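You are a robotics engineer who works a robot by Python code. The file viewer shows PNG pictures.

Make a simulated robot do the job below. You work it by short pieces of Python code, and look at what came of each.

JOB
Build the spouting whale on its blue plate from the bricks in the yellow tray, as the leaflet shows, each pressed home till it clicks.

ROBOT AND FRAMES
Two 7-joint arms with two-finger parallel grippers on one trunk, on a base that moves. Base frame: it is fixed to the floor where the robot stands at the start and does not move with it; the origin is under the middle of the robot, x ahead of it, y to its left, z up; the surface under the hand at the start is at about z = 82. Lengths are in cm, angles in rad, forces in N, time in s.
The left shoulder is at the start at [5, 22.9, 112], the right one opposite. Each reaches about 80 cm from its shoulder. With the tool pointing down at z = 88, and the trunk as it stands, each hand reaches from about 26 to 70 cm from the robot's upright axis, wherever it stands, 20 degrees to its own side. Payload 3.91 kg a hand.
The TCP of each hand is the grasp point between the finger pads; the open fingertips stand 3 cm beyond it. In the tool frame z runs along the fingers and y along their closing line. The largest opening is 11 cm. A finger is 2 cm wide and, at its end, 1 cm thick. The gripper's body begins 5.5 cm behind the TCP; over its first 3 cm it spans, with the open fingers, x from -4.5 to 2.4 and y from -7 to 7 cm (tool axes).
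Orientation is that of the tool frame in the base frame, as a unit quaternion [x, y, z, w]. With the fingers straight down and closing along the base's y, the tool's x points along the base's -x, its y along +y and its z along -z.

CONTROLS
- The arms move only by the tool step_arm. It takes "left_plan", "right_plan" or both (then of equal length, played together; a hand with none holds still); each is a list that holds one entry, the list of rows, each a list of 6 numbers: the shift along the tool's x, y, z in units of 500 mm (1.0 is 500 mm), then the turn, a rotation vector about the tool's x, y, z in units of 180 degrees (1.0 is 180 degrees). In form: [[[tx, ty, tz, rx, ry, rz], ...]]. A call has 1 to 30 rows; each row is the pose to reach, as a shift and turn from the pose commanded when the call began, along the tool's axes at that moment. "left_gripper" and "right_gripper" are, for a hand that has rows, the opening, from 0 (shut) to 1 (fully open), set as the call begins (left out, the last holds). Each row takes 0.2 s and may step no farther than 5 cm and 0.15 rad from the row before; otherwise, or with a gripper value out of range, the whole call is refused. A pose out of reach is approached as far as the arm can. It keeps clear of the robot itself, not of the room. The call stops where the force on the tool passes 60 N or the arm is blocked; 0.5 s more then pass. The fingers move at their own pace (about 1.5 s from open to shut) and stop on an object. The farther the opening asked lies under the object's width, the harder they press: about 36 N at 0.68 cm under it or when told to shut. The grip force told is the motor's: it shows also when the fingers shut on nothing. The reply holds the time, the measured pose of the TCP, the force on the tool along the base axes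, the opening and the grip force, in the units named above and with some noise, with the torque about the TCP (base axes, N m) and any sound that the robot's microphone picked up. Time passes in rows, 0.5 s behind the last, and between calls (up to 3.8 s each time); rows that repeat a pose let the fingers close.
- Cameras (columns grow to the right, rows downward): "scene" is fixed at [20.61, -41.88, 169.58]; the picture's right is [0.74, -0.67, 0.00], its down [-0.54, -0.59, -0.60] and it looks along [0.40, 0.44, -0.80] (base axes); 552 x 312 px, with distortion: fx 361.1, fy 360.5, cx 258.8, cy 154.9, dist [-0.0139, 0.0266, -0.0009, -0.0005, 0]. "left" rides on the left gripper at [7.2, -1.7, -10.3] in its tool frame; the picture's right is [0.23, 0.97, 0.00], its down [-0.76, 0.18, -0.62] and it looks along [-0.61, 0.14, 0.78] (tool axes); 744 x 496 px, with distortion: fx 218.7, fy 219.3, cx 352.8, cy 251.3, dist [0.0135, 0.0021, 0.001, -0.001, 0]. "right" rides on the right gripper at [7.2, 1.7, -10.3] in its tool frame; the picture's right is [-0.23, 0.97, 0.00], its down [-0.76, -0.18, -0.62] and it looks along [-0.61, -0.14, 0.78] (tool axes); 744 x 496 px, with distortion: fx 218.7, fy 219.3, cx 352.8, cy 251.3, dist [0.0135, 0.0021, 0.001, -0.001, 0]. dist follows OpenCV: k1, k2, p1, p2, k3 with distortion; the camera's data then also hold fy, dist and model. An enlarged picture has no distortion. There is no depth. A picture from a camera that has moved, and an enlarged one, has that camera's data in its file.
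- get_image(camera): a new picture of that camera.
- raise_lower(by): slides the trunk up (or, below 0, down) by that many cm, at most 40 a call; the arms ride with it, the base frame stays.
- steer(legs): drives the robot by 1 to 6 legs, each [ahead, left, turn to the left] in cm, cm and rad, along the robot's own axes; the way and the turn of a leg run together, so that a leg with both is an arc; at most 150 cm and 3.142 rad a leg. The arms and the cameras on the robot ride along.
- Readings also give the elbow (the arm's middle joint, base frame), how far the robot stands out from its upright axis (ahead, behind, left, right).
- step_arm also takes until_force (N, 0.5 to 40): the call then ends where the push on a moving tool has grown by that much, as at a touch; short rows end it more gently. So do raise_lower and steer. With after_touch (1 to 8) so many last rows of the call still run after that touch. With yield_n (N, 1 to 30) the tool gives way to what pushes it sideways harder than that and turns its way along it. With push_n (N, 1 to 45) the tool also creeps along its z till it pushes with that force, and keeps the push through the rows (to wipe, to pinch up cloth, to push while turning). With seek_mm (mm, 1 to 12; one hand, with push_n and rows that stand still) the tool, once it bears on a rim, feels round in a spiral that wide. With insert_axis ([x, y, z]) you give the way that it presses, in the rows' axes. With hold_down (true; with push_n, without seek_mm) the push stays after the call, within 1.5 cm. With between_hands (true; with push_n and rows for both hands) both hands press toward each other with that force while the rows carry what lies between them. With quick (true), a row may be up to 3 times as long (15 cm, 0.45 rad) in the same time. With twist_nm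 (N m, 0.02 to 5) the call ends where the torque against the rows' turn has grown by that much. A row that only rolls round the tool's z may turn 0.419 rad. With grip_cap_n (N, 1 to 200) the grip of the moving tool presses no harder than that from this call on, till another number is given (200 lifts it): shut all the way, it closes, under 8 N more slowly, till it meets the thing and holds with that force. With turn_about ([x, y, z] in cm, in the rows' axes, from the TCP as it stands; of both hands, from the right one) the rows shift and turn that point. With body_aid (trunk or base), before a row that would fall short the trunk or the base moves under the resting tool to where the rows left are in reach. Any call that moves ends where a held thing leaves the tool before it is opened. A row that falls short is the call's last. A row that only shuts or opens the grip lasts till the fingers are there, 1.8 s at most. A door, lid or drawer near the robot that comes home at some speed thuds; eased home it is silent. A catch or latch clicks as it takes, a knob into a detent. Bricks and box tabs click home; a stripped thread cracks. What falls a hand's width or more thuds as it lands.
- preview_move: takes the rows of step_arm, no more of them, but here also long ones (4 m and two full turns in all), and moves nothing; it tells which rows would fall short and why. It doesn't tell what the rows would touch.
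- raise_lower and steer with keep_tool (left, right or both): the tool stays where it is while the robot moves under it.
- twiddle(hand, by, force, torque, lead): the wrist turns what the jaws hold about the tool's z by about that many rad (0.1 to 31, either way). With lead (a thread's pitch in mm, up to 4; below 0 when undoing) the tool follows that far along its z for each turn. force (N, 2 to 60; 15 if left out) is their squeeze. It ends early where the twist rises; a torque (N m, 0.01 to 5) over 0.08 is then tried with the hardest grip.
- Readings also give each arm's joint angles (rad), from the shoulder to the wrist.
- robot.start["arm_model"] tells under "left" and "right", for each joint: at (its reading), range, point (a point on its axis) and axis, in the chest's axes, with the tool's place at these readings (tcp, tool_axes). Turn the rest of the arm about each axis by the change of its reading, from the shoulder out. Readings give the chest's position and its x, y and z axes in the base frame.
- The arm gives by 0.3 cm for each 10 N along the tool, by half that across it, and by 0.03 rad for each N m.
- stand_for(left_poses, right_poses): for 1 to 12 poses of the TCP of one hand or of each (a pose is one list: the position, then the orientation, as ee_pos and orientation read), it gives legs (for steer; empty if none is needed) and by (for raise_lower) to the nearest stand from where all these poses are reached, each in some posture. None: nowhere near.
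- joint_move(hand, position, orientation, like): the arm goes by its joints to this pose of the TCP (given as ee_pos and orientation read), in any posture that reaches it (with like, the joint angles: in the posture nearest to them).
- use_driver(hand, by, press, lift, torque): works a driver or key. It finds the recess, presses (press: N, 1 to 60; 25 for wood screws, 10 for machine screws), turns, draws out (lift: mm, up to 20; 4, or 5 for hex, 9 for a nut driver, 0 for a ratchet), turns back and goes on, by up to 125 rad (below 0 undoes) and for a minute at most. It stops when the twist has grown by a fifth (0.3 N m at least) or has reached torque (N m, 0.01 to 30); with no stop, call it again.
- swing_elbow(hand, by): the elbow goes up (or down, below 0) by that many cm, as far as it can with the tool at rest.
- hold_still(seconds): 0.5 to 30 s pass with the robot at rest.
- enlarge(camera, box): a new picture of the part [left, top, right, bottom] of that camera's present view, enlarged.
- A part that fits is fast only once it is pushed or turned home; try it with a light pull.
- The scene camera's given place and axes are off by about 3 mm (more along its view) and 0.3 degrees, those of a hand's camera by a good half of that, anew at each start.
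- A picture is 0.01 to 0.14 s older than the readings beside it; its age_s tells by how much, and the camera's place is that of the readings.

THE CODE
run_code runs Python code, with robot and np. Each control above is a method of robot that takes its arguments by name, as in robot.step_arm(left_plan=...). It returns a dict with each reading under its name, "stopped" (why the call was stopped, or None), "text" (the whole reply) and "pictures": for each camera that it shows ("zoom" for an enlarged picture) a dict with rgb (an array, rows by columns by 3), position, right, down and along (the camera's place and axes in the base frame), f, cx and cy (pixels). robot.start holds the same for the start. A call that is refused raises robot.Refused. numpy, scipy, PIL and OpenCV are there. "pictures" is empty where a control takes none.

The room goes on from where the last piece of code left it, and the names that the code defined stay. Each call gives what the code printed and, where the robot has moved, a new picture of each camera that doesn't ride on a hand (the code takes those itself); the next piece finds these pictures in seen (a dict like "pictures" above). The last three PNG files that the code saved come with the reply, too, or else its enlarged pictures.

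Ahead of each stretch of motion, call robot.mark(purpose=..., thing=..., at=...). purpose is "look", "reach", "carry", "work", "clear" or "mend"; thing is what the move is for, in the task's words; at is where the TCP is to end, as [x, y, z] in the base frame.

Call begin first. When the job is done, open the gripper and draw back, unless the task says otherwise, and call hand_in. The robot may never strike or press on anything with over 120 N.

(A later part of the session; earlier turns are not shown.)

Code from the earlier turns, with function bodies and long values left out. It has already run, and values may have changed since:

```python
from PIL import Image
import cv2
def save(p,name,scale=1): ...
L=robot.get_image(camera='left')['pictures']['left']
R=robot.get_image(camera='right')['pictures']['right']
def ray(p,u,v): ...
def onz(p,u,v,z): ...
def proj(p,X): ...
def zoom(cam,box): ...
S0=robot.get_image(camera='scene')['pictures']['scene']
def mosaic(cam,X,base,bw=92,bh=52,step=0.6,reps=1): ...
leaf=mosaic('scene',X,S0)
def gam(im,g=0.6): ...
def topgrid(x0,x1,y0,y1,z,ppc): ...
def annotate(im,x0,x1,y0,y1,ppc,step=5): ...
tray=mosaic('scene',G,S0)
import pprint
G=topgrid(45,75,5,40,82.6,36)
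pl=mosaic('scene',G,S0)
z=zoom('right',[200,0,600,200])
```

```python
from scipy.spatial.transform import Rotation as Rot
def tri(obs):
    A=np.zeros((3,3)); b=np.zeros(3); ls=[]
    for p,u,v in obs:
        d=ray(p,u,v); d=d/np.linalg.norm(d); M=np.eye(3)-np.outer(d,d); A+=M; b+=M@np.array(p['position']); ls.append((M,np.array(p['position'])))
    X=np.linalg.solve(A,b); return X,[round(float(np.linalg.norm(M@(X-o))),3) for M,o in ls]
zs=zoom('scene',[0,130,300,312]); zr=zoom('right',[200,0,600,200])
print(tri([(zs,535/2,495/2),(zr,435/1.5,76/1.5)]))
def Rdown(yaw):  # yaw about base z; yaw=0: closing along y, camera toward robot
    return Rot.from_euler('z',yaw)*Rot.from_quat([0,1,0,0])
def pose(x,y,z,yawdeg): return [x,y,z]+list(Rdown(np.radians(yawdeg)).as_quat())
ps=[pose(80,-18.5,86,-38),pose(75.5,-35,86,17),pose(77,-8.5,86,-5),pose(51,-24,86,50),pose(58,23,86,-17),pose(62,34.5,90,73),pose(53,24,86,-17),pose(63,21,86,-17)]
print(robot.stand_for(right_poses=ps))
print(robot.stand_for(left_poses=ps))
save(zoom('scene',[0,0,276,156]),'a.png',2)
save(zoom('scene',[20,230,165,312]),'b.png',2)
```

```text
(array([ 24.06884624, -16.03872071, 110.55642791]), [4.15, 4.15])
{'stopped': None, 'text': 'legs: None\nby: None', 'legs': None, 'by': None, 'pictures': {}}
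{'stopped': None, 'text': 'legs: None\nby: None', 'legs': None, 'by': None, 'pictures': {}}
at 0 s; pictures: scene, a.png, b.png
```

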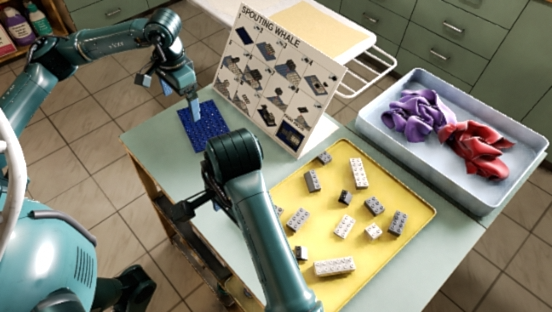

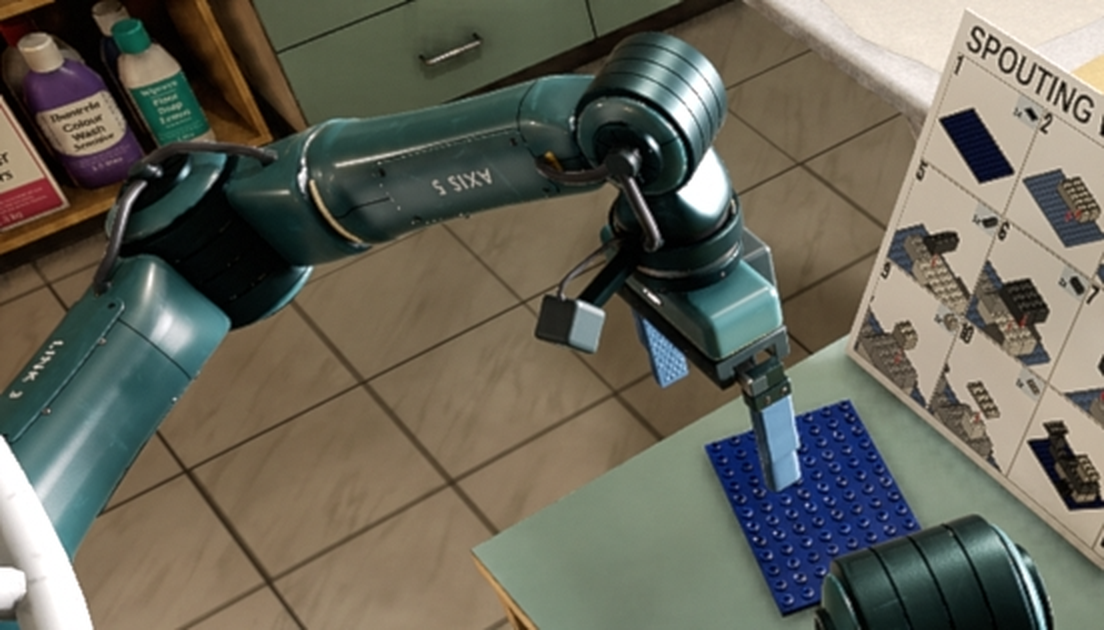

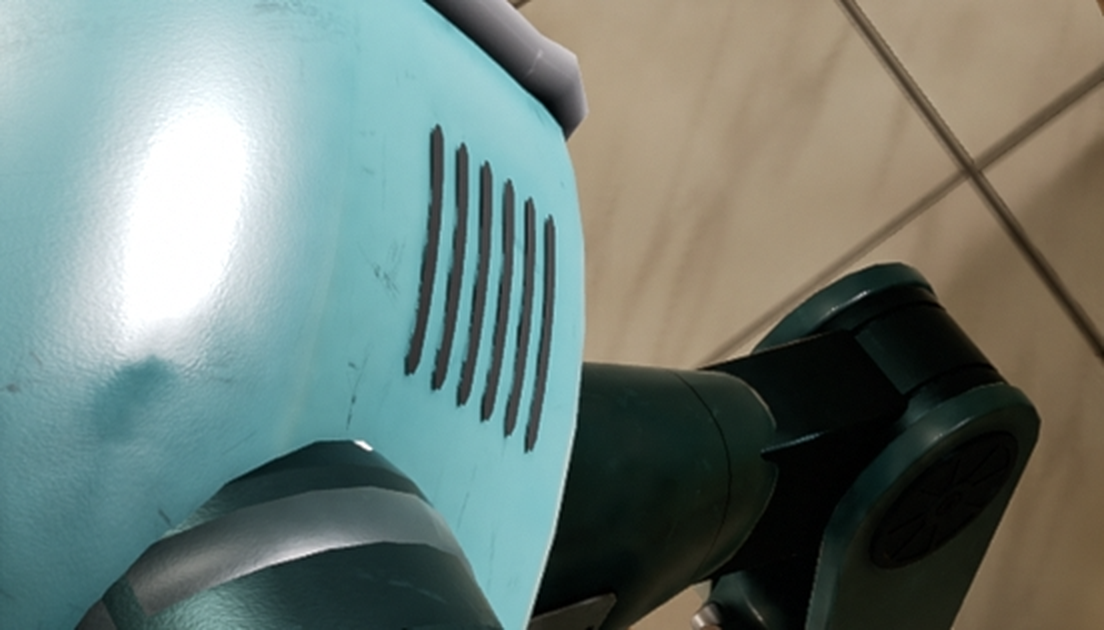

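```python
import time
for name,s in [('far',[ps[0]]),('far2',[ps[1]]),('tail',[ps[5]]),('body',[ps[4]]),('far+body',[ps[0],ps[4]]),('far2+body',[ps[1],ps[4]]),('far,far2,body',[ps[0],ps[1],ps[4]]),('far2+tail',[ps[1],ps[5]]),('2x2+tail',[ps[2],ps[5]]),('85',[pose(85,-20,86,0)]),('90',[pose(90,-20,86,0)]),('100',[pose(100,-20,86,0)])]:
    t=time.time(); r=robot.stand_for(right_poses=s); print(name,r['legs'],r['by'],round(time.time()-t,1))
print(onz(zs,535/2,495/2,42), onz(zr,435/1.5,76/1.5,42))
save(zoom('left',[0,0,400,200]),'a.png',1.5)
save(zoom('right',[290,0,414,83]),'b.png',1.2)
```

```text
far [[0.0, -7.5, 0.0], [0.0, 0.0, 1.047]] -10.0 0.6
far2 [[0.0, -22.5, 0.0], [0.0, 0.0, 1.047]] 0.0 0.6
tail [[0.0, 15.0, 0.0], [0.0, 0.0, 1.047]] 0.0 0.4
body [[0.0, 0.0, 1.047]] 0.0 0.4
far+body [[0.0, -7.5, 0.0], [0.0, 0.0, 1.047]] -10.0 0.4
far2+body [[0.0, -7.5, 0.0], [0.0, 0.0, 1.047]] -10.0 0.3
far,far2,body [[0.0, -7.5, 0.0], [0.0, 0.0, 1.047]] -10.0 0.3
far2+tail None None 0.3
2x2+tail [[0.0, 0.0, 1.571]] 0.0 0.5
85 None None 0.7
90 None None 0.7
100 [[75.0, -82.5, 0.0], [0.0, 0.0, 1.571]] 0.0 0.7
[19.45717648 16.7114871  42.        ] [ 19.98590486 -14.64471489  42.        ]
at 0 s; pictures: scene, a.png, b.png
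```

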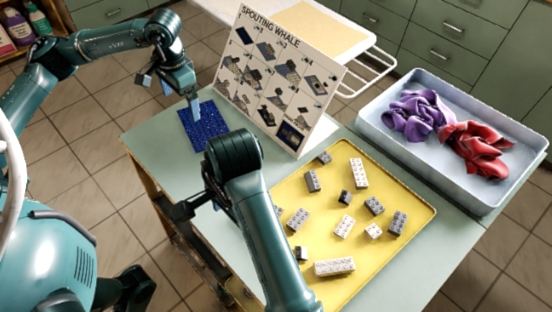

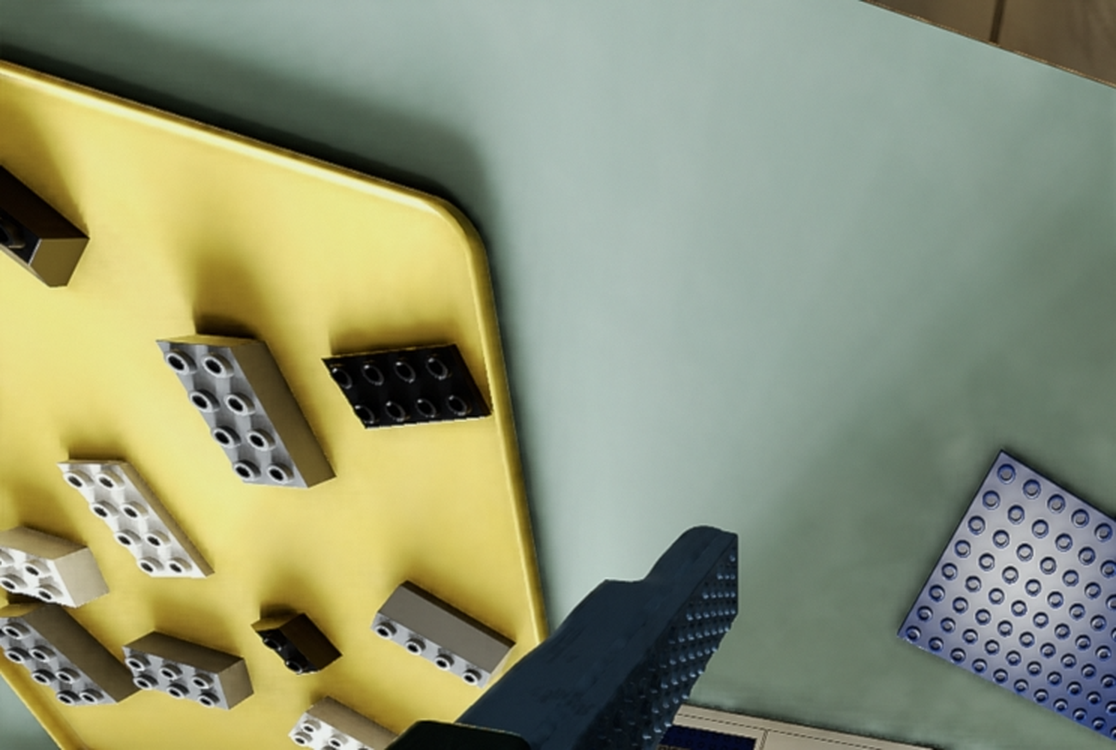

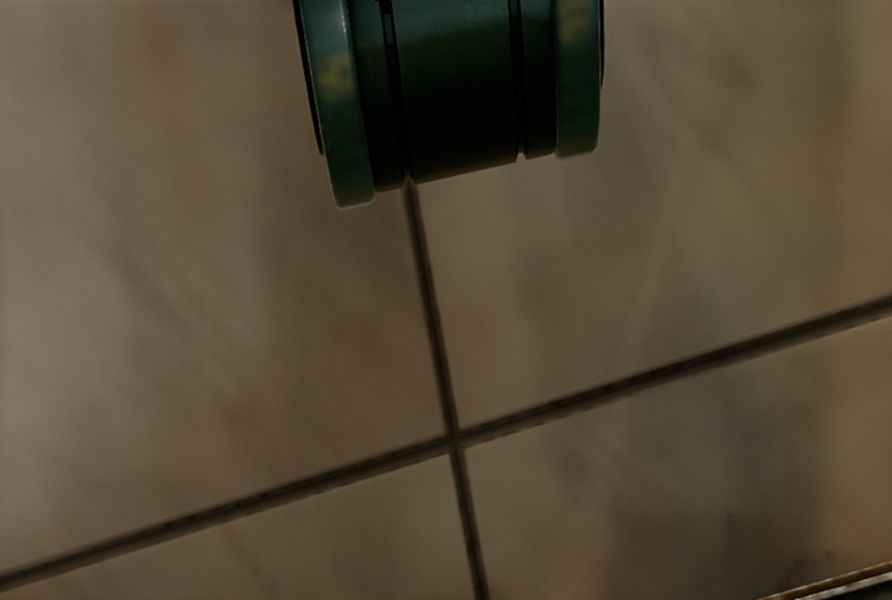

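```python
def zoom_at(cam,base,X,w=None):
    H,W=base['rgb'].shape[:2]
    if w is None: w=W/6
    h=w*H/W
    u,v=proj(base,X); l=np.clip(u-w/2,0,W-w); t=np.clip(v-h/2,0,H-h)
    return zoom(cam,[l,t,l+w,t+h])
zl=zoom_at('left',L,[59.5,27,83],165); save(zl,'a.png',1.6)
zr=zoom_at('right',R,[55,-13,83]); save(zr,'b.png',1.6)
zs=zoom_at('scene',S0,[76,-7,84]); save(zs,'c.png',2)
```

```text
at 0 s; pictures: a.png, b.png, c.png
```

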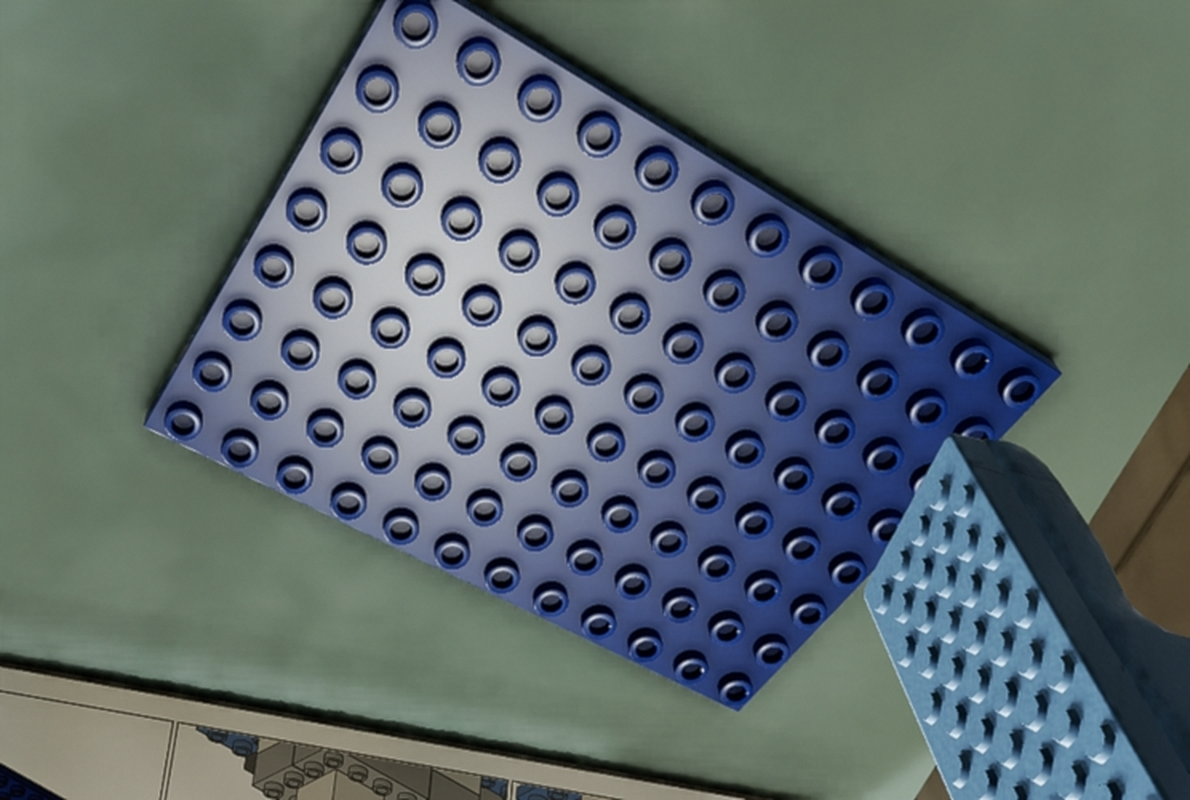

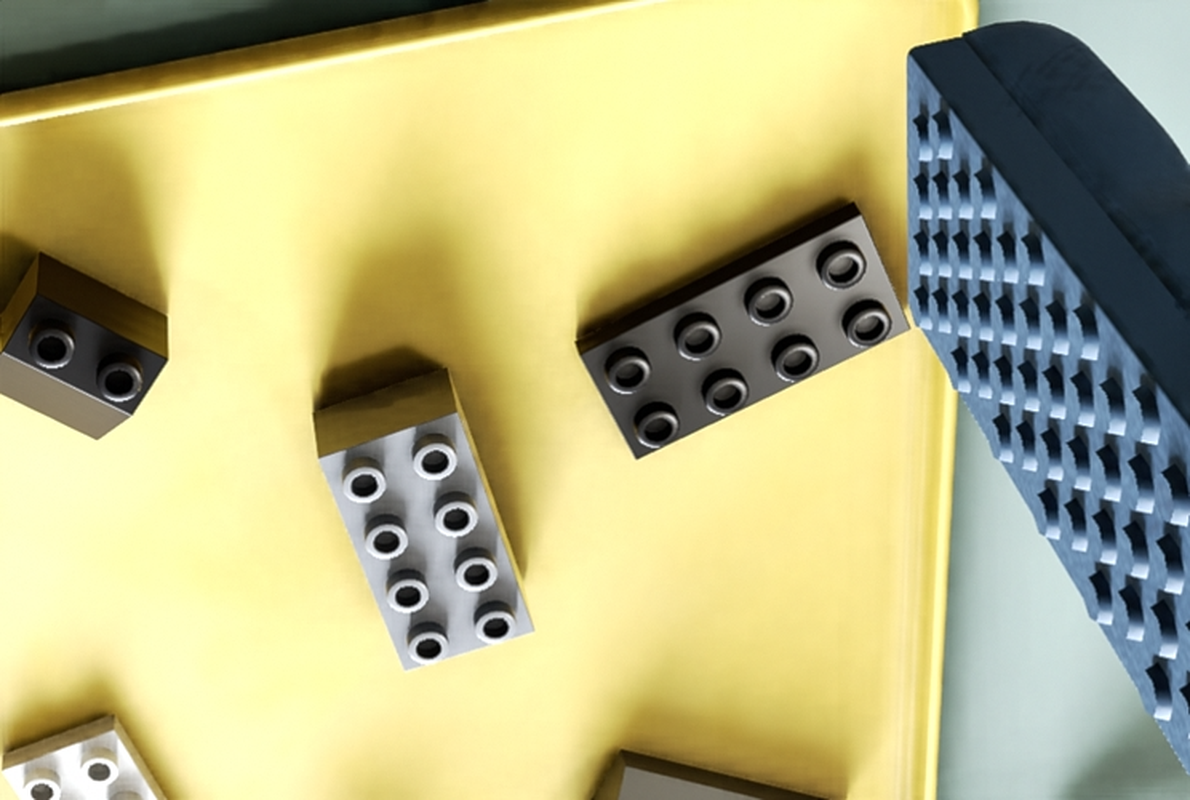

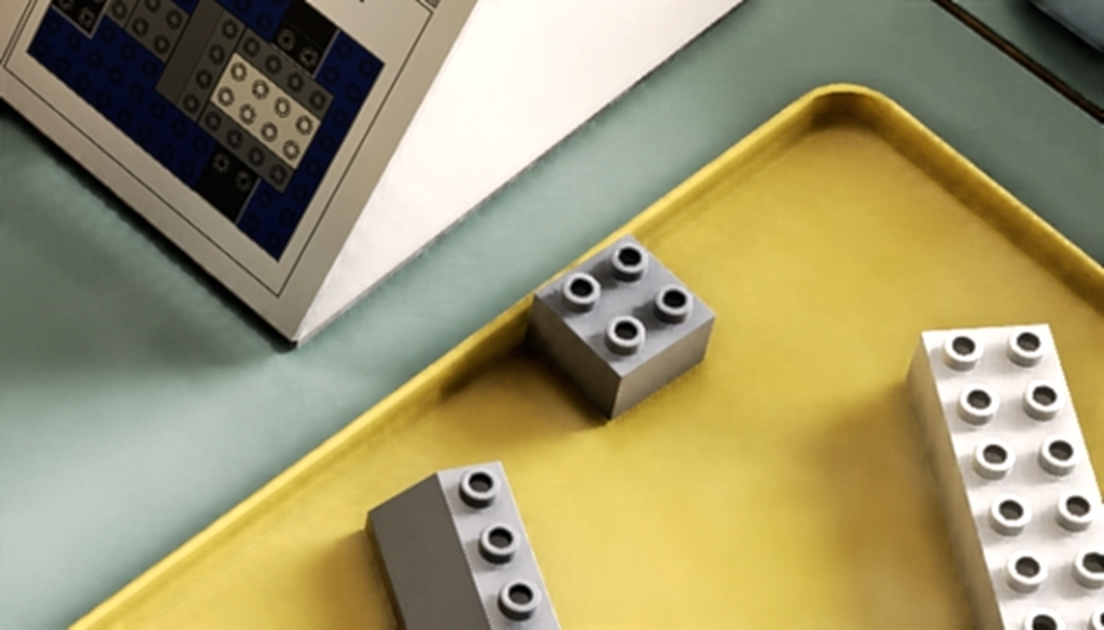

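```python
from scipy.optimize import minimize, least_squares
from scipy.ndimage import map_coordinates
DIM=dict(p=1.6,ro=0.47,ri=0.30,sh=0.4,gap=0.01,lip=0.35)
def model(nx,ny,h,slope=False,D=None,nc=20,ds=0.15):
    # origin: bottom centre; x along nx. slope: studs on +y row, falls toward -y
    D=D or DIM; p=D['p']; a=nx*p/2-D['gap']; b=ny*p/2-D['gap']
    P=[];T=[];K=[]
    studs=[((i-(nx-1)/2)*p,(j-(ny-1)/2)*p) for i in range(nx) for j in range(ny) if not(slope and j==0)]
    th=np.arange(nc)*2*np.pi/nc
    for sx,sy in studs:
        for r,k in((D['ro'],1),(D['ri'],2)):
            P.append(np.stack([sx+r*np.cos(th),sy+r*np.sin(th),np.full(nc,h+D['sh'])],1)); T.append(np.stack([-np.sin(th),np.cos(th),0*th],1)); K+= [k]*nc
    prof=[(-b,0),(b,0),(b,h),(0,h),(-b,D['lip'])] if slope else [(-b,0),(b,0),(b,h),(-b,h)]
    E=[]
    for k,(y,z) in enumerate(prof):
        y2,z2=prof[(k+1)%len(prof)]
        n1=int(nx*1.6/ds); n2=max(2,int(round((abs(y2-y)/p)))*int(1.6/ds)) if abs(y2-y)>0.1 else (10 if abs(z2-z)>1.3 else 3)
        E+=[((-a,y,z),(a,y,z),n1),((-a,y,z),(-a,y2,z2),n2),((a,y,z),(a,y2,z2),n2)]
    for s,e,n in E:
        s=np.array(s);e=np.array(e); t=(np.arange(n)+.5)/n
        P.append(s+t[:,None]*(e-s)); T.append(np.tile((e-s)/np.linalg.norm(e-s),(n,1))); K+=[3 if (s[2]==0 and e[2]==0) else 0]*n
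    pl=[((1,0,0),a),((-1,0,0),a),((0,1,0),b),((0,-1,0),b),((0,0,1),h),((0,0,-1),0)]
    if slope:
        n=np.array([0,-(h-D['lip']),b]); n/=np.linalg.norm(n); pl.append((tuple(n),n[2]*h))
    return dict(P=np.concatenate(P),T=np.concatenate(T),K=np.array(K),N=np.array([q[0] for q in pl],float),d=np.array([q[1] for q in pl]),studs=np.array(studs),h=h,nx=nx,ny=ny,D=dict(D))
def boxm(lo,hi):
    return dict(N=np.array([(1,0,0),(-1,0,0),(0,1,0),(0,-1,0),(0,0,1),(0,0,-1)],float),d=np.array([hi[0],-lo[0],hi[1],-lo[1],hi[2],-lo[2]],float))
def H(pos,rot):
    M=np.eye(4); M[:3,:3]=rot.as_matrix(); M[:3,3]=pos; return M
def Hz(x,y,z,yawdeg): return H([x,y,z],Rot.from_euler('z',yawdeg,degrees=True))
def tf(M,P): return np.asarray(P,float)@M[:3,:3].T+M[:3,3]
inv=np.linalg.inv
def hidden(X,cam,m,M,eps=0.02):
    Mi=inv(M); x=tf(Mi,X); c=tf(Mi,cam); dv=c-x
    num=(m['d']-eps)-x@m['N'].T; den=dv@m['N'].T
    with np.errstate(divide='ignore',invalid='ignore'): t=num/den
    t1=np.where(den>0,t,np.inf).min(1); t0=np.where(den<0,t,-np.inf).max(1)
    hid=(np.maximum(t0,0)<np.minimum(t1,1))
    if 'studs' in m:
        for f in (0.1,0.5,0.97):
            zz=m['h']+f*m['D']['sh']; t=(zz-x[:,2])/dv[:,2]; q=x[:,:2]+t[:,None]*dv[:,:2]
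            dd=np.linalg.norm(q[:,None]-m['studs'][None],axis=2).min(1)
            hid|=(t>0)&(dd<m['D']['ro']+0.03)
    return hid
def visible(p,m,M,occ=(),kinds=(0,1,2,3)):
    X=tf(M,m['P']); c=np.array(p['position']); v=~hidden(X,c,m,M)
    for mo,Mo in occ: v&=~hidden(X,c,mo,Mo)
    uv=proj(p,X); h,w=p['rgb'].shape[:2]
    v&=(uv[:,0]>4)&(uv[:,0]<w-5)&(uv[:,1]>4)&(uv[:,1]<h-5)&((X-c)@np.array(p['along'])>1)
    return v&np.isin(m['K'],kinds)
def grads(p,s):
    key=('g',round(s,2))
    if key not in p:
        im=np.sqrt(p['rgb'].astype(np.float32)/255+0.01); im=cv2.GaussianBlur(im,(0,0),s)
        p[key]=np.concatenate([cv2.Sobel(im,cv2.CV_32F,1,0,ksize=3),cv2.Sobel(im,cv2.CV_32F,0,1,ksize=3)],2)/8*s
    return p[key]
def bil(G,uv):
    h,w=G.shape[:2]; u=np.clip(uv[:,0],0,w-1.001); v=np.clip(uv[:,1],0,h-1.001); i=v.astype(int); j=u.astype(int); a=(v-i)[:,None]; b=(u-j)[:,None]
    return G[i,j]*(1-a)*(1-b)+G[i+1,j]*a*(1-b)+G[i,j+1]*(1-a)*b+G[i+1,j+1]*a*b
def escore(p,X,T,s):
    uv=proj(p,X); t=proj(p,X+0.01*T)-uv; t/=np.linalg.norm(t,axis=1,keepdims=True)+1e-12
    g=bil(grads(p,s),uv); e=np.linalg.norm(-g[:,:3]*t[:,1:2]+g[:,3:]*t[:,0:1],axis=1)
    return np.sqrt(e+0.004).sum()
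def perturb(M,x,c):
    R_=Rot.from_rotvec(np.array(x[3:])/3).as_matrix(); N=M.copy(); N[:3,:3]=R_@M[:3,:3]; N[:3,3]=R_@(M[:3,3]-c)+c+x[:3]; return N
def fit(ps_,parts,free=(0,1,5),occ=(),search=0,ysearch=0,sig=(0.06,0.025),kinds=(0,1,2,3),sstep=0.1):
    # parts: list of (model,M), moved as one rigid body. returns correction C (world), score
    data=[]
    for p in ps_:
        Xs=[];Ts=[]
        for k,(m,M) in enumerate(parts):
            v=visible(p,m,M,list(occ)+[q for j,q in enumerate(parts) if j!=k],kinds); Xs.append(tf(M,m['P'][v])); Ts.append(m['T'][v]@M[:3,:3].T)
        Xs=np.concatenate(Xs);Ts=np.concatenate(Ts)
        if len(Xs)>5: data.append((p,Xs,Ts,p['f']/((Xs.mean(0)-np.array(p['position']))@np.array(p['along']))))
    c=np.concatenate([d[1] for d in data]).mean(0); n=sum(len(d[1]) for d in data)
    def sc(x,s,sub=1):
        C=perturb(np.eye(4),x,c); return sum(escore(p,tf(C,X[::sub]),T[::sub]@C[:3,:3].T,max(0.8,round(s*k,1))) for p,X,T,k in data)/n*sub
    x=np.zeros(6)
    if search:
        best=-1; g=np.arange(-search,search+1e-6,sstep); sub=max(1,n//400)|1
        for a in (np.radians(np.arange(-ysearch,ysearch+.1,2)) if ysearch else [0]):
            for dx in g:
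                for dy in g:
                    y=np.array([dx,dy,0,0,0,a*3]); s=sc(y,sig[0],sub)
                    if s>best: best=s;x=y
    free=list(free)
    for s in sig:
        def f(y):
            q=x.copy(); q[free]=y; return -sc(q,s)
        y0=x[free]; r=minimize(f,y0,method='Nelder-Mead',options=dict(initial_simplex=np.vstack([y0,y0+np.eye(len(free))*s]),xatol=5e-4,fatol=1e-6,maxfev=1500))
        x[free]=r.x
    return perturb(np.eye(4),x,c),-r.fun
def overlay(p,parts,occ=(),scale=1.6,g=0.8,crop=None):
    im=cv2.resize(gam(p['rgb'],g),None,fx=scale,fy=scale,interpolation=cv2.INTER_CUBIC)
    for k,(m,M) in enumerate(parts):
        v=visible(p,m,M,list(occ)+[q for j,q in enumerate(parts) if j!=k])
        for u,w in proj(p,tf(M,m['P'][v])):
            cv2.circle(im,(int(round(((u+.5)*scale-.5)*16)),int(round(((w+.5)*scale-.5)*16))),14,[(255,0,0),(0,255,0),(255,0,255)][k%3],-1,cv2.LINE_AA,4)
    return im
def desc(M):
    e=Rot.from_matrix(M[:3,:3]).as_euler('ZYX',degrees=True); return np.round(M[:3,3],3).tolist(),np.round(e,2).tolist()
def put(im,name): Image.fromarray(im).save(name)
m=model(4,2,1.92); M=Hz(57.1,-16.7,82.3,10)
z1=zoom_at('scene',S0,[57,-17,84])
C,s=fit([z1],[(m,M)],search=0.6,ysearch=4); M1=C@M; print(desc(M1),s)
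C,s=fit([zr],[(m,M1)],search=0.9); M2=C@M1; print(desc(M2),s)
put(overlay(z1,[(m,M1)],scale=2),'a.png'); put(overlay(zr,[(m,M2)]),'b.png')
```

```text
([57.149, -16.848, 82.3], [8.28, 0.0, 0.0]) 0.29371851795058734
([57.228, -17.138, 82.3], [8.76, 0.0, 0.0]) 0.349887308618447
at 0 s; pictures: a.png, b.png
```

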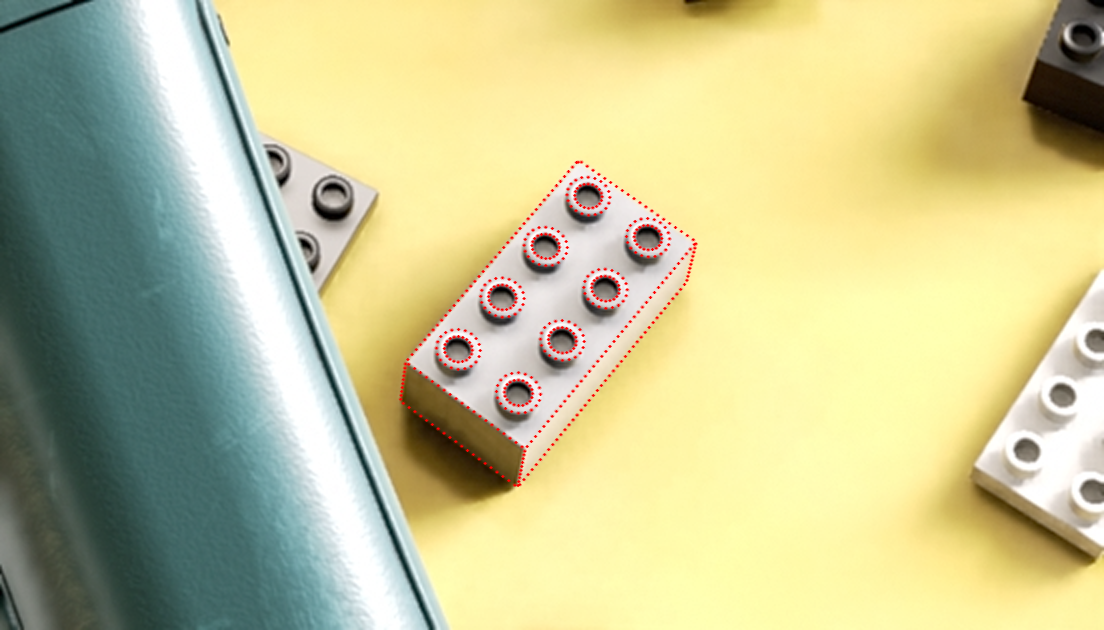

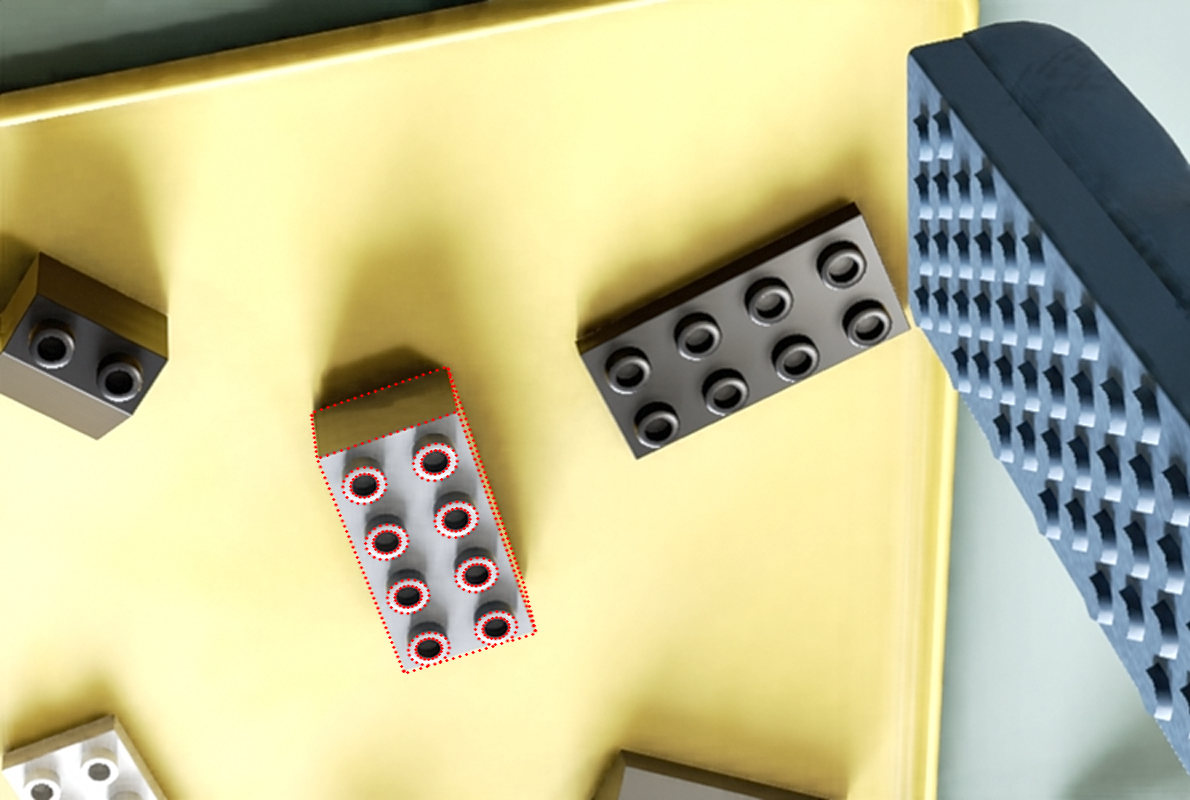

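```python
for key,vals in [('sh',[0.32,0.36,0.4,0.44,0.48,0.52]),('ro',[0.43,0.45,0.47,0.49]),('ri',[0.26,0.28,0.30,0.32]),('gap',[0,0.01,0.02,0.03,0.04])]:
    res=[]
    for v in vals:
        D=dict(DIM); D[key]=v; mm=model(4,2,1.92,D=D)
        res.append(fit([z1],[(mm,M1)],sig=(0.025,))[1]+fit([zr],[(mm,M2)],sig=(0.025,))[1])
    print(key,vals,np.round(res,4)); DIM[key]=vals[int(np.argmax(res))]
B={ # name: nx,ny,h,slope,x,y,yaw
'W6A':(6,2,1.92,0,80.0,-18.4,53),'W6B':(6,2,1.92,0,54.5,-31.4,-34),'G3':(3,2,1.92,0,75.2,-28.1,78),
'KA':(2,2,1.92,1,71.4,-20.9,24),'KB':(2,2,1.92,1,51.2,-23.6,48),'GS':(4,2,1.92,1,68.7,-11.3,-121),
'G4A':(4,2,1.92,0,57.15,-16.85,8),'G4B':(4,2,1.92,0,75.6,-35.1,16),'G2':(2,2,1.92,0,77.3,-8.2,-5),
'W2':(2,2,1.92,0,68.9,-32.2,-10),'WP':(4,2,0.64,0,64.9,-26.3,12)}
MB={};PB={};ims=[]
for n,(nx,ny,h,sl,x,y,yw) in B.items():
    MB[n]=model(nx,ny,h,sl); M=Hz(x,y,82.3,yw); zz=zoom_at('scene',S0,[x,y,83.5])
    C,s=fit([zz],[(MB[n],M)],search=0.6,ysearch=4); PB[n]=C@M; print(n,desc(PB[n]),round(s,3))
    ims.append(overlay(zz,[(MB[n],PB[n])],scale=1)[:,106:446])
MB['KP']=model(4,2,0.64); M=Hz(52.7,-10.3,82.3,102)
C,s=fit([zr],[(MB['KP'],M)],search=1.2,ysearch=8); PB['KP']=C@M; print('KP',desc(PB['KP']),s)
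ims.append(overlay(zr,[(MB['KP'],PB['KP'])],scale=1)[50:365,300:640])
put(np.vstack([np.hstack(ims[i:i+4]) for i in (0,4,8)]),'a.png')
MP=model(12,8,0.64,nc=12); M=Hz(59.4,27.1,82,-107)
C,s=fit([zl],[(MP,M)],search=0.8,ysearch=2,free=(0,1,2,5)); PP=C@M; print('plate L',desc(PP),s)
put(overlay(zl,[(MP,PP)]),'b.png')
zr2=zoom_at('right',R,[59.5,27,83],170)
C,s=fit([zr2],[(MP,PP)],search=0.8,free=(0,1,2,5)); PP2=C@PP; print('plate R',desc(PP2),s)
put(overlay(zr2,[(MP,PP2)]),'c.png')
```

```text
sh [0.32, 0.36, 0.4, 0.44, 0.48, 0.52] [0.6344 0.6408 0.6436 0.6419 0.6359 0.6289]
ro [0.43, 0.45, 0.47, 0.49] [0.6338 0.6442 0.6436 0.6342]
ri [0.26, 0.28, 0.3, 0.32] [0.6488 0.6579 0.6442 0.6115]
gap [0, 0.01, 0.02, 0.03, 0.04] [0.653  0.6579 0.6604 0.6594 0.6557]
W6A ([80.481, -18.248, 82.3], [52.31, 0.0, 0.0]) 0.291
W6B ([54.612, -31.458, 82.3], [-33.76, 0.0, 0.0]) 0.305
G3 ([75.268, -27.848, 82.3], [77.52, 0.0, 0.0]) 0.345
KA ([71.701, -20.847, 82.3], [22.16, 0.0, 0.0]) 0.338
KB ([51.183, -23.718, 82.3], [47.67, 0.0, 0.0]) 0.301
GS ([68.753, -11.103, 82.3], [-120.59, 0.0, 0.0]) 0.297
G4A ([57.148, -16.854, 82.3], [8.2, 0.0, 0.0]) 0.303
G4B ([75.715, -35.087, 82.3], [16.96, 0.0, 0.0]) 0.354
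G2 ([77.459, -8.053, 82.3], [-5.93, 0.0, 0.0]) 0.329
W2 ([68.96, -32.189, 82.3], [-9.99, 0.0, 0.0]) 0.296
WP ([65.072, -26.23, 82.3], [11.61, 0.0, 0.0]) 0.313
KP ([54.34, -9.752, 82.3], [108.29, 0.0, 0.0]) 0.3527405461681546
plate L ([59.464, 27.047, 82.053], [-106.75, 0.0, 0.0]) 0.3249507256569885
plate R ([59.268, 26.798, 81.891], [-106.44, 0.0, 0.0]) 0.35586395947405164
at 0 s; pictures: a.png, b.png, c.png
```

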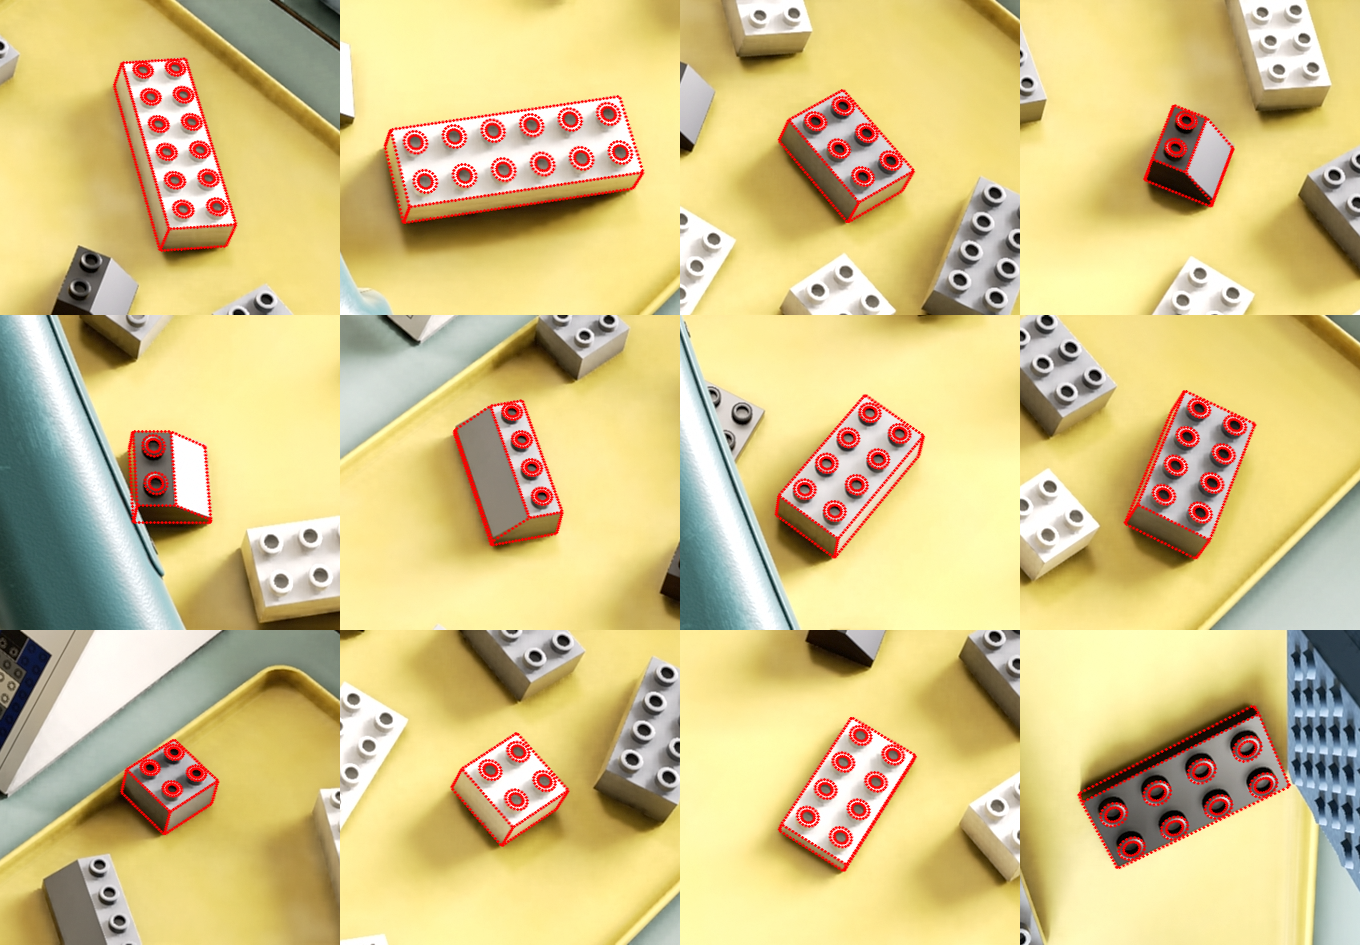

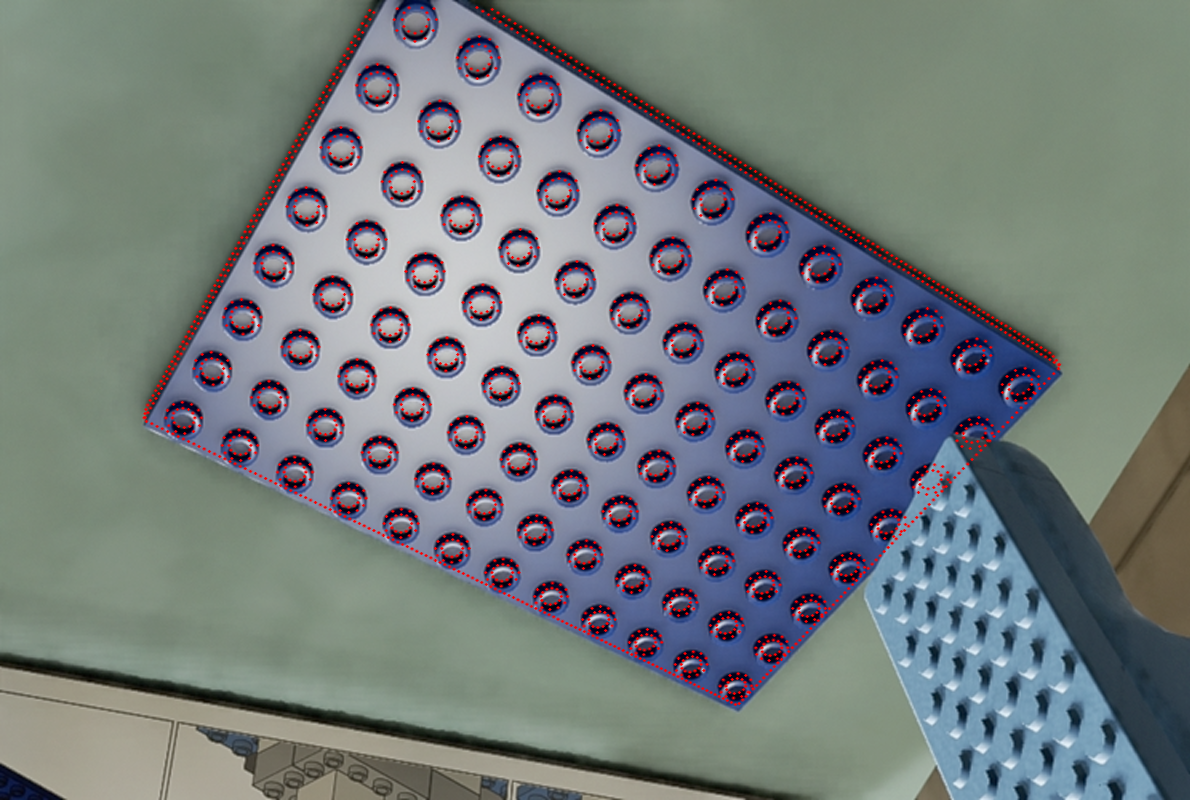

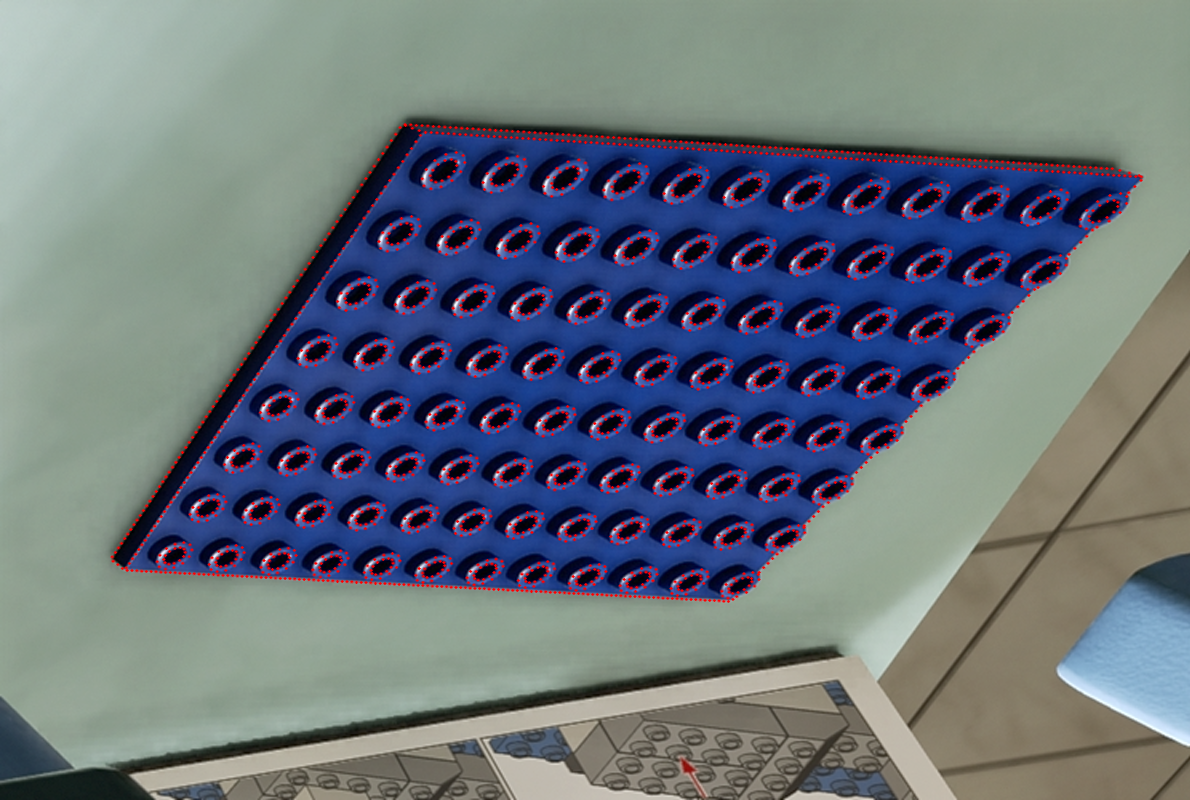

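```python
AM=robot.start['arm_model']['right']
ax_=np.array(AM['axis']); ax_/=np.linalg.norm(ax_,axis=1,keepdims=True); pt_=np.array(AM['point']); q0_=np.array(AM['at']); rg_=np.array(AM['range'])
def fk(q):
    M=np.eye(4); el=None
    for i in range(7):
        if i==3: el=tf(M,pt_[3])
        Rm=cv2.Rodrigues(ax_[i]*(q[i]-q0_[i]))[0]; E=np.eye(4); E[:3,:3]=Rm; E[:3,3]=pt_[i]-Rm@pt_[i]; M=M@E
    T=np.eye(4); T[:3,:3]=np.array(AM['tool_axes']).T; T[:3,3]=AM['tcp']
    return M@T,el
def Tdown(x,y,z,yaw): return H([x,y,z],Rdown(np.radians(yaw)))
def ik(T,qi):
    def f(q):
        M,el=fk(q); return np.concatenate([M[:3,3]-T[:3,3],20*cv2.Rodrigues(M[:3,:3]@T[:3,:3].T)[0].ravel(),0.03*(q-qi)[:6],[0.01*(el[2]-0)]])
    r=least_squares(f,np.clip(qi,rg_[:,0]+.05,rg_[:,1]-.05),bounds=(rg_[:,0]+.02,rg_[:,1]-.02)); return r.x,np.linalg.norm(r.fun[:6]),fk(r.x)[1]
PP=Hz(59.35,26.9,82,-106.6)
tests={'W6B':(54.6,-31.5,86,-33.8),'W6Bup':(54.6,-31.5,95,-33.8),'W6A':(80.5,-18.3,86,-37.7),'G3':(75.3,-27.8,86,-102),'KB':(51.2,-23.7,86,-42),'G4B':(75.7,-35.1,86,-73),'KP':(54.3,-9.7,85.5,-161),'KPup':(54.3,-9.7,96,-161),'mid':(57,5,96,-100)}
for n,(u,v,z,yw) in {'body':(3.2,1.6,86,-106.6),'body2':(3.2,-1.6,86,-16.6),'finN':(4.8,-4.8,86,-196.6),'tail':(-8,0,89.5,-106.6),'G3p':(-4,0,86,-106.6)}.items():
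    w=tf(PP,[u,v,0]); tests[n]=(w[0],w[1],z,yw)
for st in [(3,-2,60),(3.5,1,52)]:
    Ch=Hz(st[0],st[1],112,st[2]); print(st,'shoulder',tf(Ch,[5,-22.9,0]).round(1))
    for n,t in tests.items():
        qi=q0_.copy(); qi[6]=np.radians(-180+40-t[3])
        q,e,el=ik(inv(Ch)@Tdown(*t),qi); print('  ',n,q.round(2),round(e,2),tf(Ch,el).round(0))
```

```text
(3, -2, 60) shoulder [ 25.3  -9.1 112. ]
   W6B [ 1.15  2.55 -1.85  1.95 -1.4   0.97 -2.2 ] 0.0 [ 30. -38. 122.]
   W6Bup [ 1.9   2.55 -1.47  1.9  -1.74  1.99 -2.19] 2.1 [ 30. -39. 104.]
   W6A [ 1.28  1.65 -1.62  0.93 -1.35  1.32 -2.19] 0.0 [ 52. -25. 112.]
   G3 [ 1.36  1.92 -1.75  1.12 -1.33  1.27 -1.16] 0.0 [ 47. -32. 114.]
   KB [ 1.19  2.55 -1.81  2.23 -1.59  1.02 -1.71] 0.01 [ 30. -39. 121.]
   G4B [ 1.49  1.92 -1.86  0.86 -1.31  1.31 -1.92] 0.0 [ 47. -32. 112.]
   KP [ 1.53  2.14 -1.83  2.25 -1.74  1.33  0.85] 0.0 [ 41. -36. 112.]
   KPup [ 1.6   2.17 -1.47  2.28 -1.5   1.68  0.83] 0.0 [ 41. -36. 112.]
   mid [ 1.25  1.64 -1.16  2.06 -1.51  1.64  0.08] 0.0 [ 52. -25. 113.]
   body [ 1.57  1.   -1.79  1.47 -1.55  1.35  0.23] 0.0 [ 56.  -6. 112.]
   body2 [ 1.57  0.98 -1.79  1.54 -1.56  1.35 -1.24] 0.0 [ 56.  -5. 112.]
   finN [ 1.57  0.99 -1.79  1.68 -1.6   1.35  2.02] 0.0 [ 56.  -6. 112.]
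   tail [ 1.57  0.6  -1.71  0.88 -1.48  1.46  0.04] 0.0 [ 52.   6. 112.]
   G3p [ 1.57  0.74 -1.82  1.13 -1.46  1.34  0.15] 0.0 [ 54.   2. 112.]
(3.5, 1, 52) shoulder [ 24.6  -9.2 112. ]
   W6B [ 1.56  2.48 -1.8   1.93 -1.64  1.34 -2.18] 0.0 [ 27. -40. 112.]
   W6Bup [ 1.58  2.5  -1.51  1.95 -1.55  1.64 -2.19] 0.0 [ 26. -40. 112.]
   W6A [ 1.37  1.48 -1.63  0.87 -1.41  1.36 -2.21] 0.0 [ 52. -24. 111.]
   G3 [ 1.2   1.76 -1.59  1.08 -1.32  1.27 -1.18] 0.0 [ 47. -31. 113.]
   KB [ 1.55  2.46 -1.83  2.21 -1.72  1.35 -1.74] 0.0 [ 27. -40. 112.]
   G4B [ 1.19  1.74 -1.68  0.8  -1.18  1.27 -1.96] 0.0 [ 47. -31. 113.]
   KP [ 1.5   1.98 -1.8   2.22 -1.73  1.32  0.83] 0.0 [ 41. -36. 112.]
   KPup [ 1.58  2.02 -1.46  2.25 -1.5   1.66  0.81] 0.0 [ 40. -36. 112.]
   mid [ 1.44  1.48 -1.33  2.04 -1.53  1.67  0.06] 0.0 [ 52. -24. 112.]
   body [ 1.57  0.86 -1.8   1.44 -1.54  1.35  0.2 ] 0.0 [ 55.  -6. 112.]
   body2 [ 1.57  0.84 -1.8   1.52 -1.56  1.35 -1.26] 0.0 [ 55.  -5. 112.]
   finN [ 1.56  0.86 -1.77  1.66 -1.6   1.36  2.  ] 0.0 [ 55.  -6. 111.]
   tail [ 1.56  0.45 -1.69  0.83 -1.5   1.47  0.01] 0.0 [ 52.   6. 111.]
   G3p [ 1.57  0.59 -1.83  1.1  -1.45  1.34  0.12] 0.0 [ 54.   2. 112.]
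at 0 s; pictures: none, as the robot has not moved
```

```python
th=np.radians(50); A=np.array([[np.sin(th),-(1-np.cos(th))],[1-np.cos(th),np.sin(th)]])/th
ab=np.linalg.solve(A,[2.9,1.3]); print(ab)
r=robot.get_image(camera='right'); print(r.keys()); print(r['text'])
r=robot.enlarge(camera='right',box=[500,140,700,273]); print(r.keys()); print(r['text'])
pp=np.array([robot.get_image(camera='right')['pictures']['right']['position'] for _ in range(8)]); print(pp)
```

```text
[ 3.28081324 -0.04893074]
dict_keys(['stopped', 'text', 'taken', 'pictures'])
taken
dict_keys(['stopped', 'text', '3.80 times; it has an f, cx and cy of its own', 'pictures'])
3.80 times; it has an f, cx and cy of its own
[[ 29.62 -17.54 123.23]
 [ 29.62 -17.54 123.23]
 [ 29.62 -17.54 123.23]
 [ 29.62 -17.54 123.23]
 [ 29.62 -17.54 123.23]
 [ 29.62 -17.54 123.23]
 [ 29.62 -17.54 123.23]
 [ 29.62 -17.54 123.23]]
at 0 s; pictures: 135_zoom.png
```

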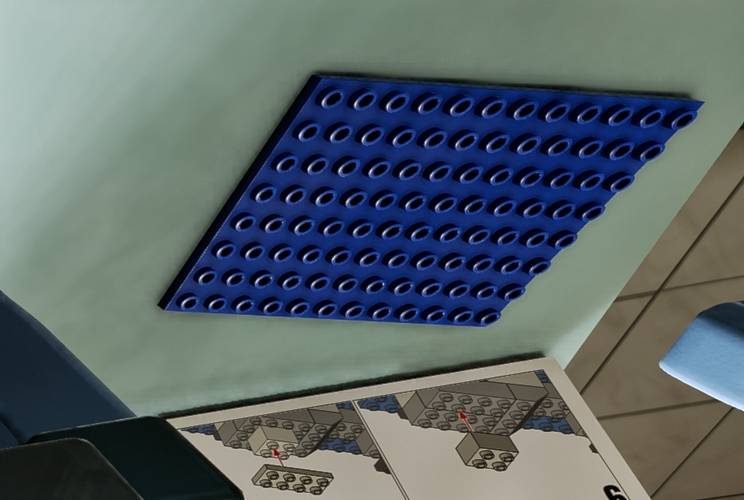

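```python
LOG=[]
def camH(p):
    M=np.eye(4); Rm=np.stack([p['right'],p['down'],p['along']],1); U,_,Vt=np.linalg.svd(Rm); M[:3,:3]=U@Vt; M[:3,3]=p['position']; return M
def tcpH(r,h='right'): return H(r[h+'_ee_pos'],Rot.from_quat(r[h+'_orientation']))
def note(r,show=True):
    global last,RB
    last=r; RB=robot.get_image(camera='right')['pictures']['right']; LOG.append((r,camH(RB)))
    if show:
        T=tcpH(r); print('t',r['clock'],'stop',r['stopped'],'tcp',desc(T@H([0,0,0],Rot.from_quat([0,1,0,0]))),'F',r['right_contact_force'],'Tq',r['right_torque'],'w',r['right_width'],'g',r['right_grasp_force'],'q',r['right_joint angles'],'el',r['right_elbow'],'ch',r['chest position'])
        ex=[k for k in r if k not in robot.start]; 
        if ex: print({k:r[k] for k in ex})
    return r
LOG.append((robot.start,camH(R)))
CAL=[(zr2,PP2)]
robot.mark(purpose='reach',thing='white 2x6 brick in the yellow tray',at=[54.6,-31.5,86])
r=note(robot.steer(legs=[[3.28,0,float(th)]])); print(r['text'])
save(RB,'a.png',1.5)
for r_,c in LOG: print(desc(inv(tcpH(r_))@c))
```

```text
t 2.7 stop None tcp ([42.07, 15.83, 112.86], [47.65, 0.0, 0.0]) F [0.0, 1.2, 1.3] Tq [-0.01, -0.03, 0.0] w 11.0 g 0.1 q [1.826, 0.81, -1.197, 1.939, -1.175, 2.011, -1.89] el [53.56, -8.72, 118.29] ch [2.97, 1.23, 112.02]
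clock: 2.7
left_ee_pos: [22.64, 49.69, 107.56]
left_orientation: [-0.404, 0.915, 0.0, 0.0]
left_contact_force: [-0.1, -0.8, -0.1]
left_torque: [0.0, 0.02, 0.02]
left_width: 11.0
left_grasp_force: 0.0
left_joint angles: [1.698, 0.628, -1.292, 1.536, -1.473, 1.927, -2.201]
left_elbow: [-5.34, 50.78, 115.9]
right_ee_pos: [42.07, 15.83, 112.86]
right_orientation: [-0.404, 0.915, 0.0, 0.0]
right_contact_force: [0.0, 1.2, 1.3]
right_torque: [-0.01, -0.03, 0.0]
right_width: 11.0
right_grasp_force: 0.1
right_joint angles: [1.826, 0.81, -1.197, 1.939, -1.175, 2.011, -1.89]
right_elbow: [53.56, -8.72, 118.29]
trunk travel left (down, up): [-34.0, 16.3]
robot x, y, heading: [3.28, 1.73, 0.83]
stands out: [53.8, 29.5, 46.5, 50.9]
chest position: [2.97, 1.23, 112.02]
chest axes: [[0.6733, 0.7394, -0.0001], [-0.7394, 0.6733, 0.0002], [0.0002, -0.0001, 1.0]]
([7.42, 1.701, -10.377], [103.12, -0.11, -38.61])
([7.403, 1.722, -10.33], [103.12, 0.01, -38.45])
at 3 s; pictures: scene, a.png
```

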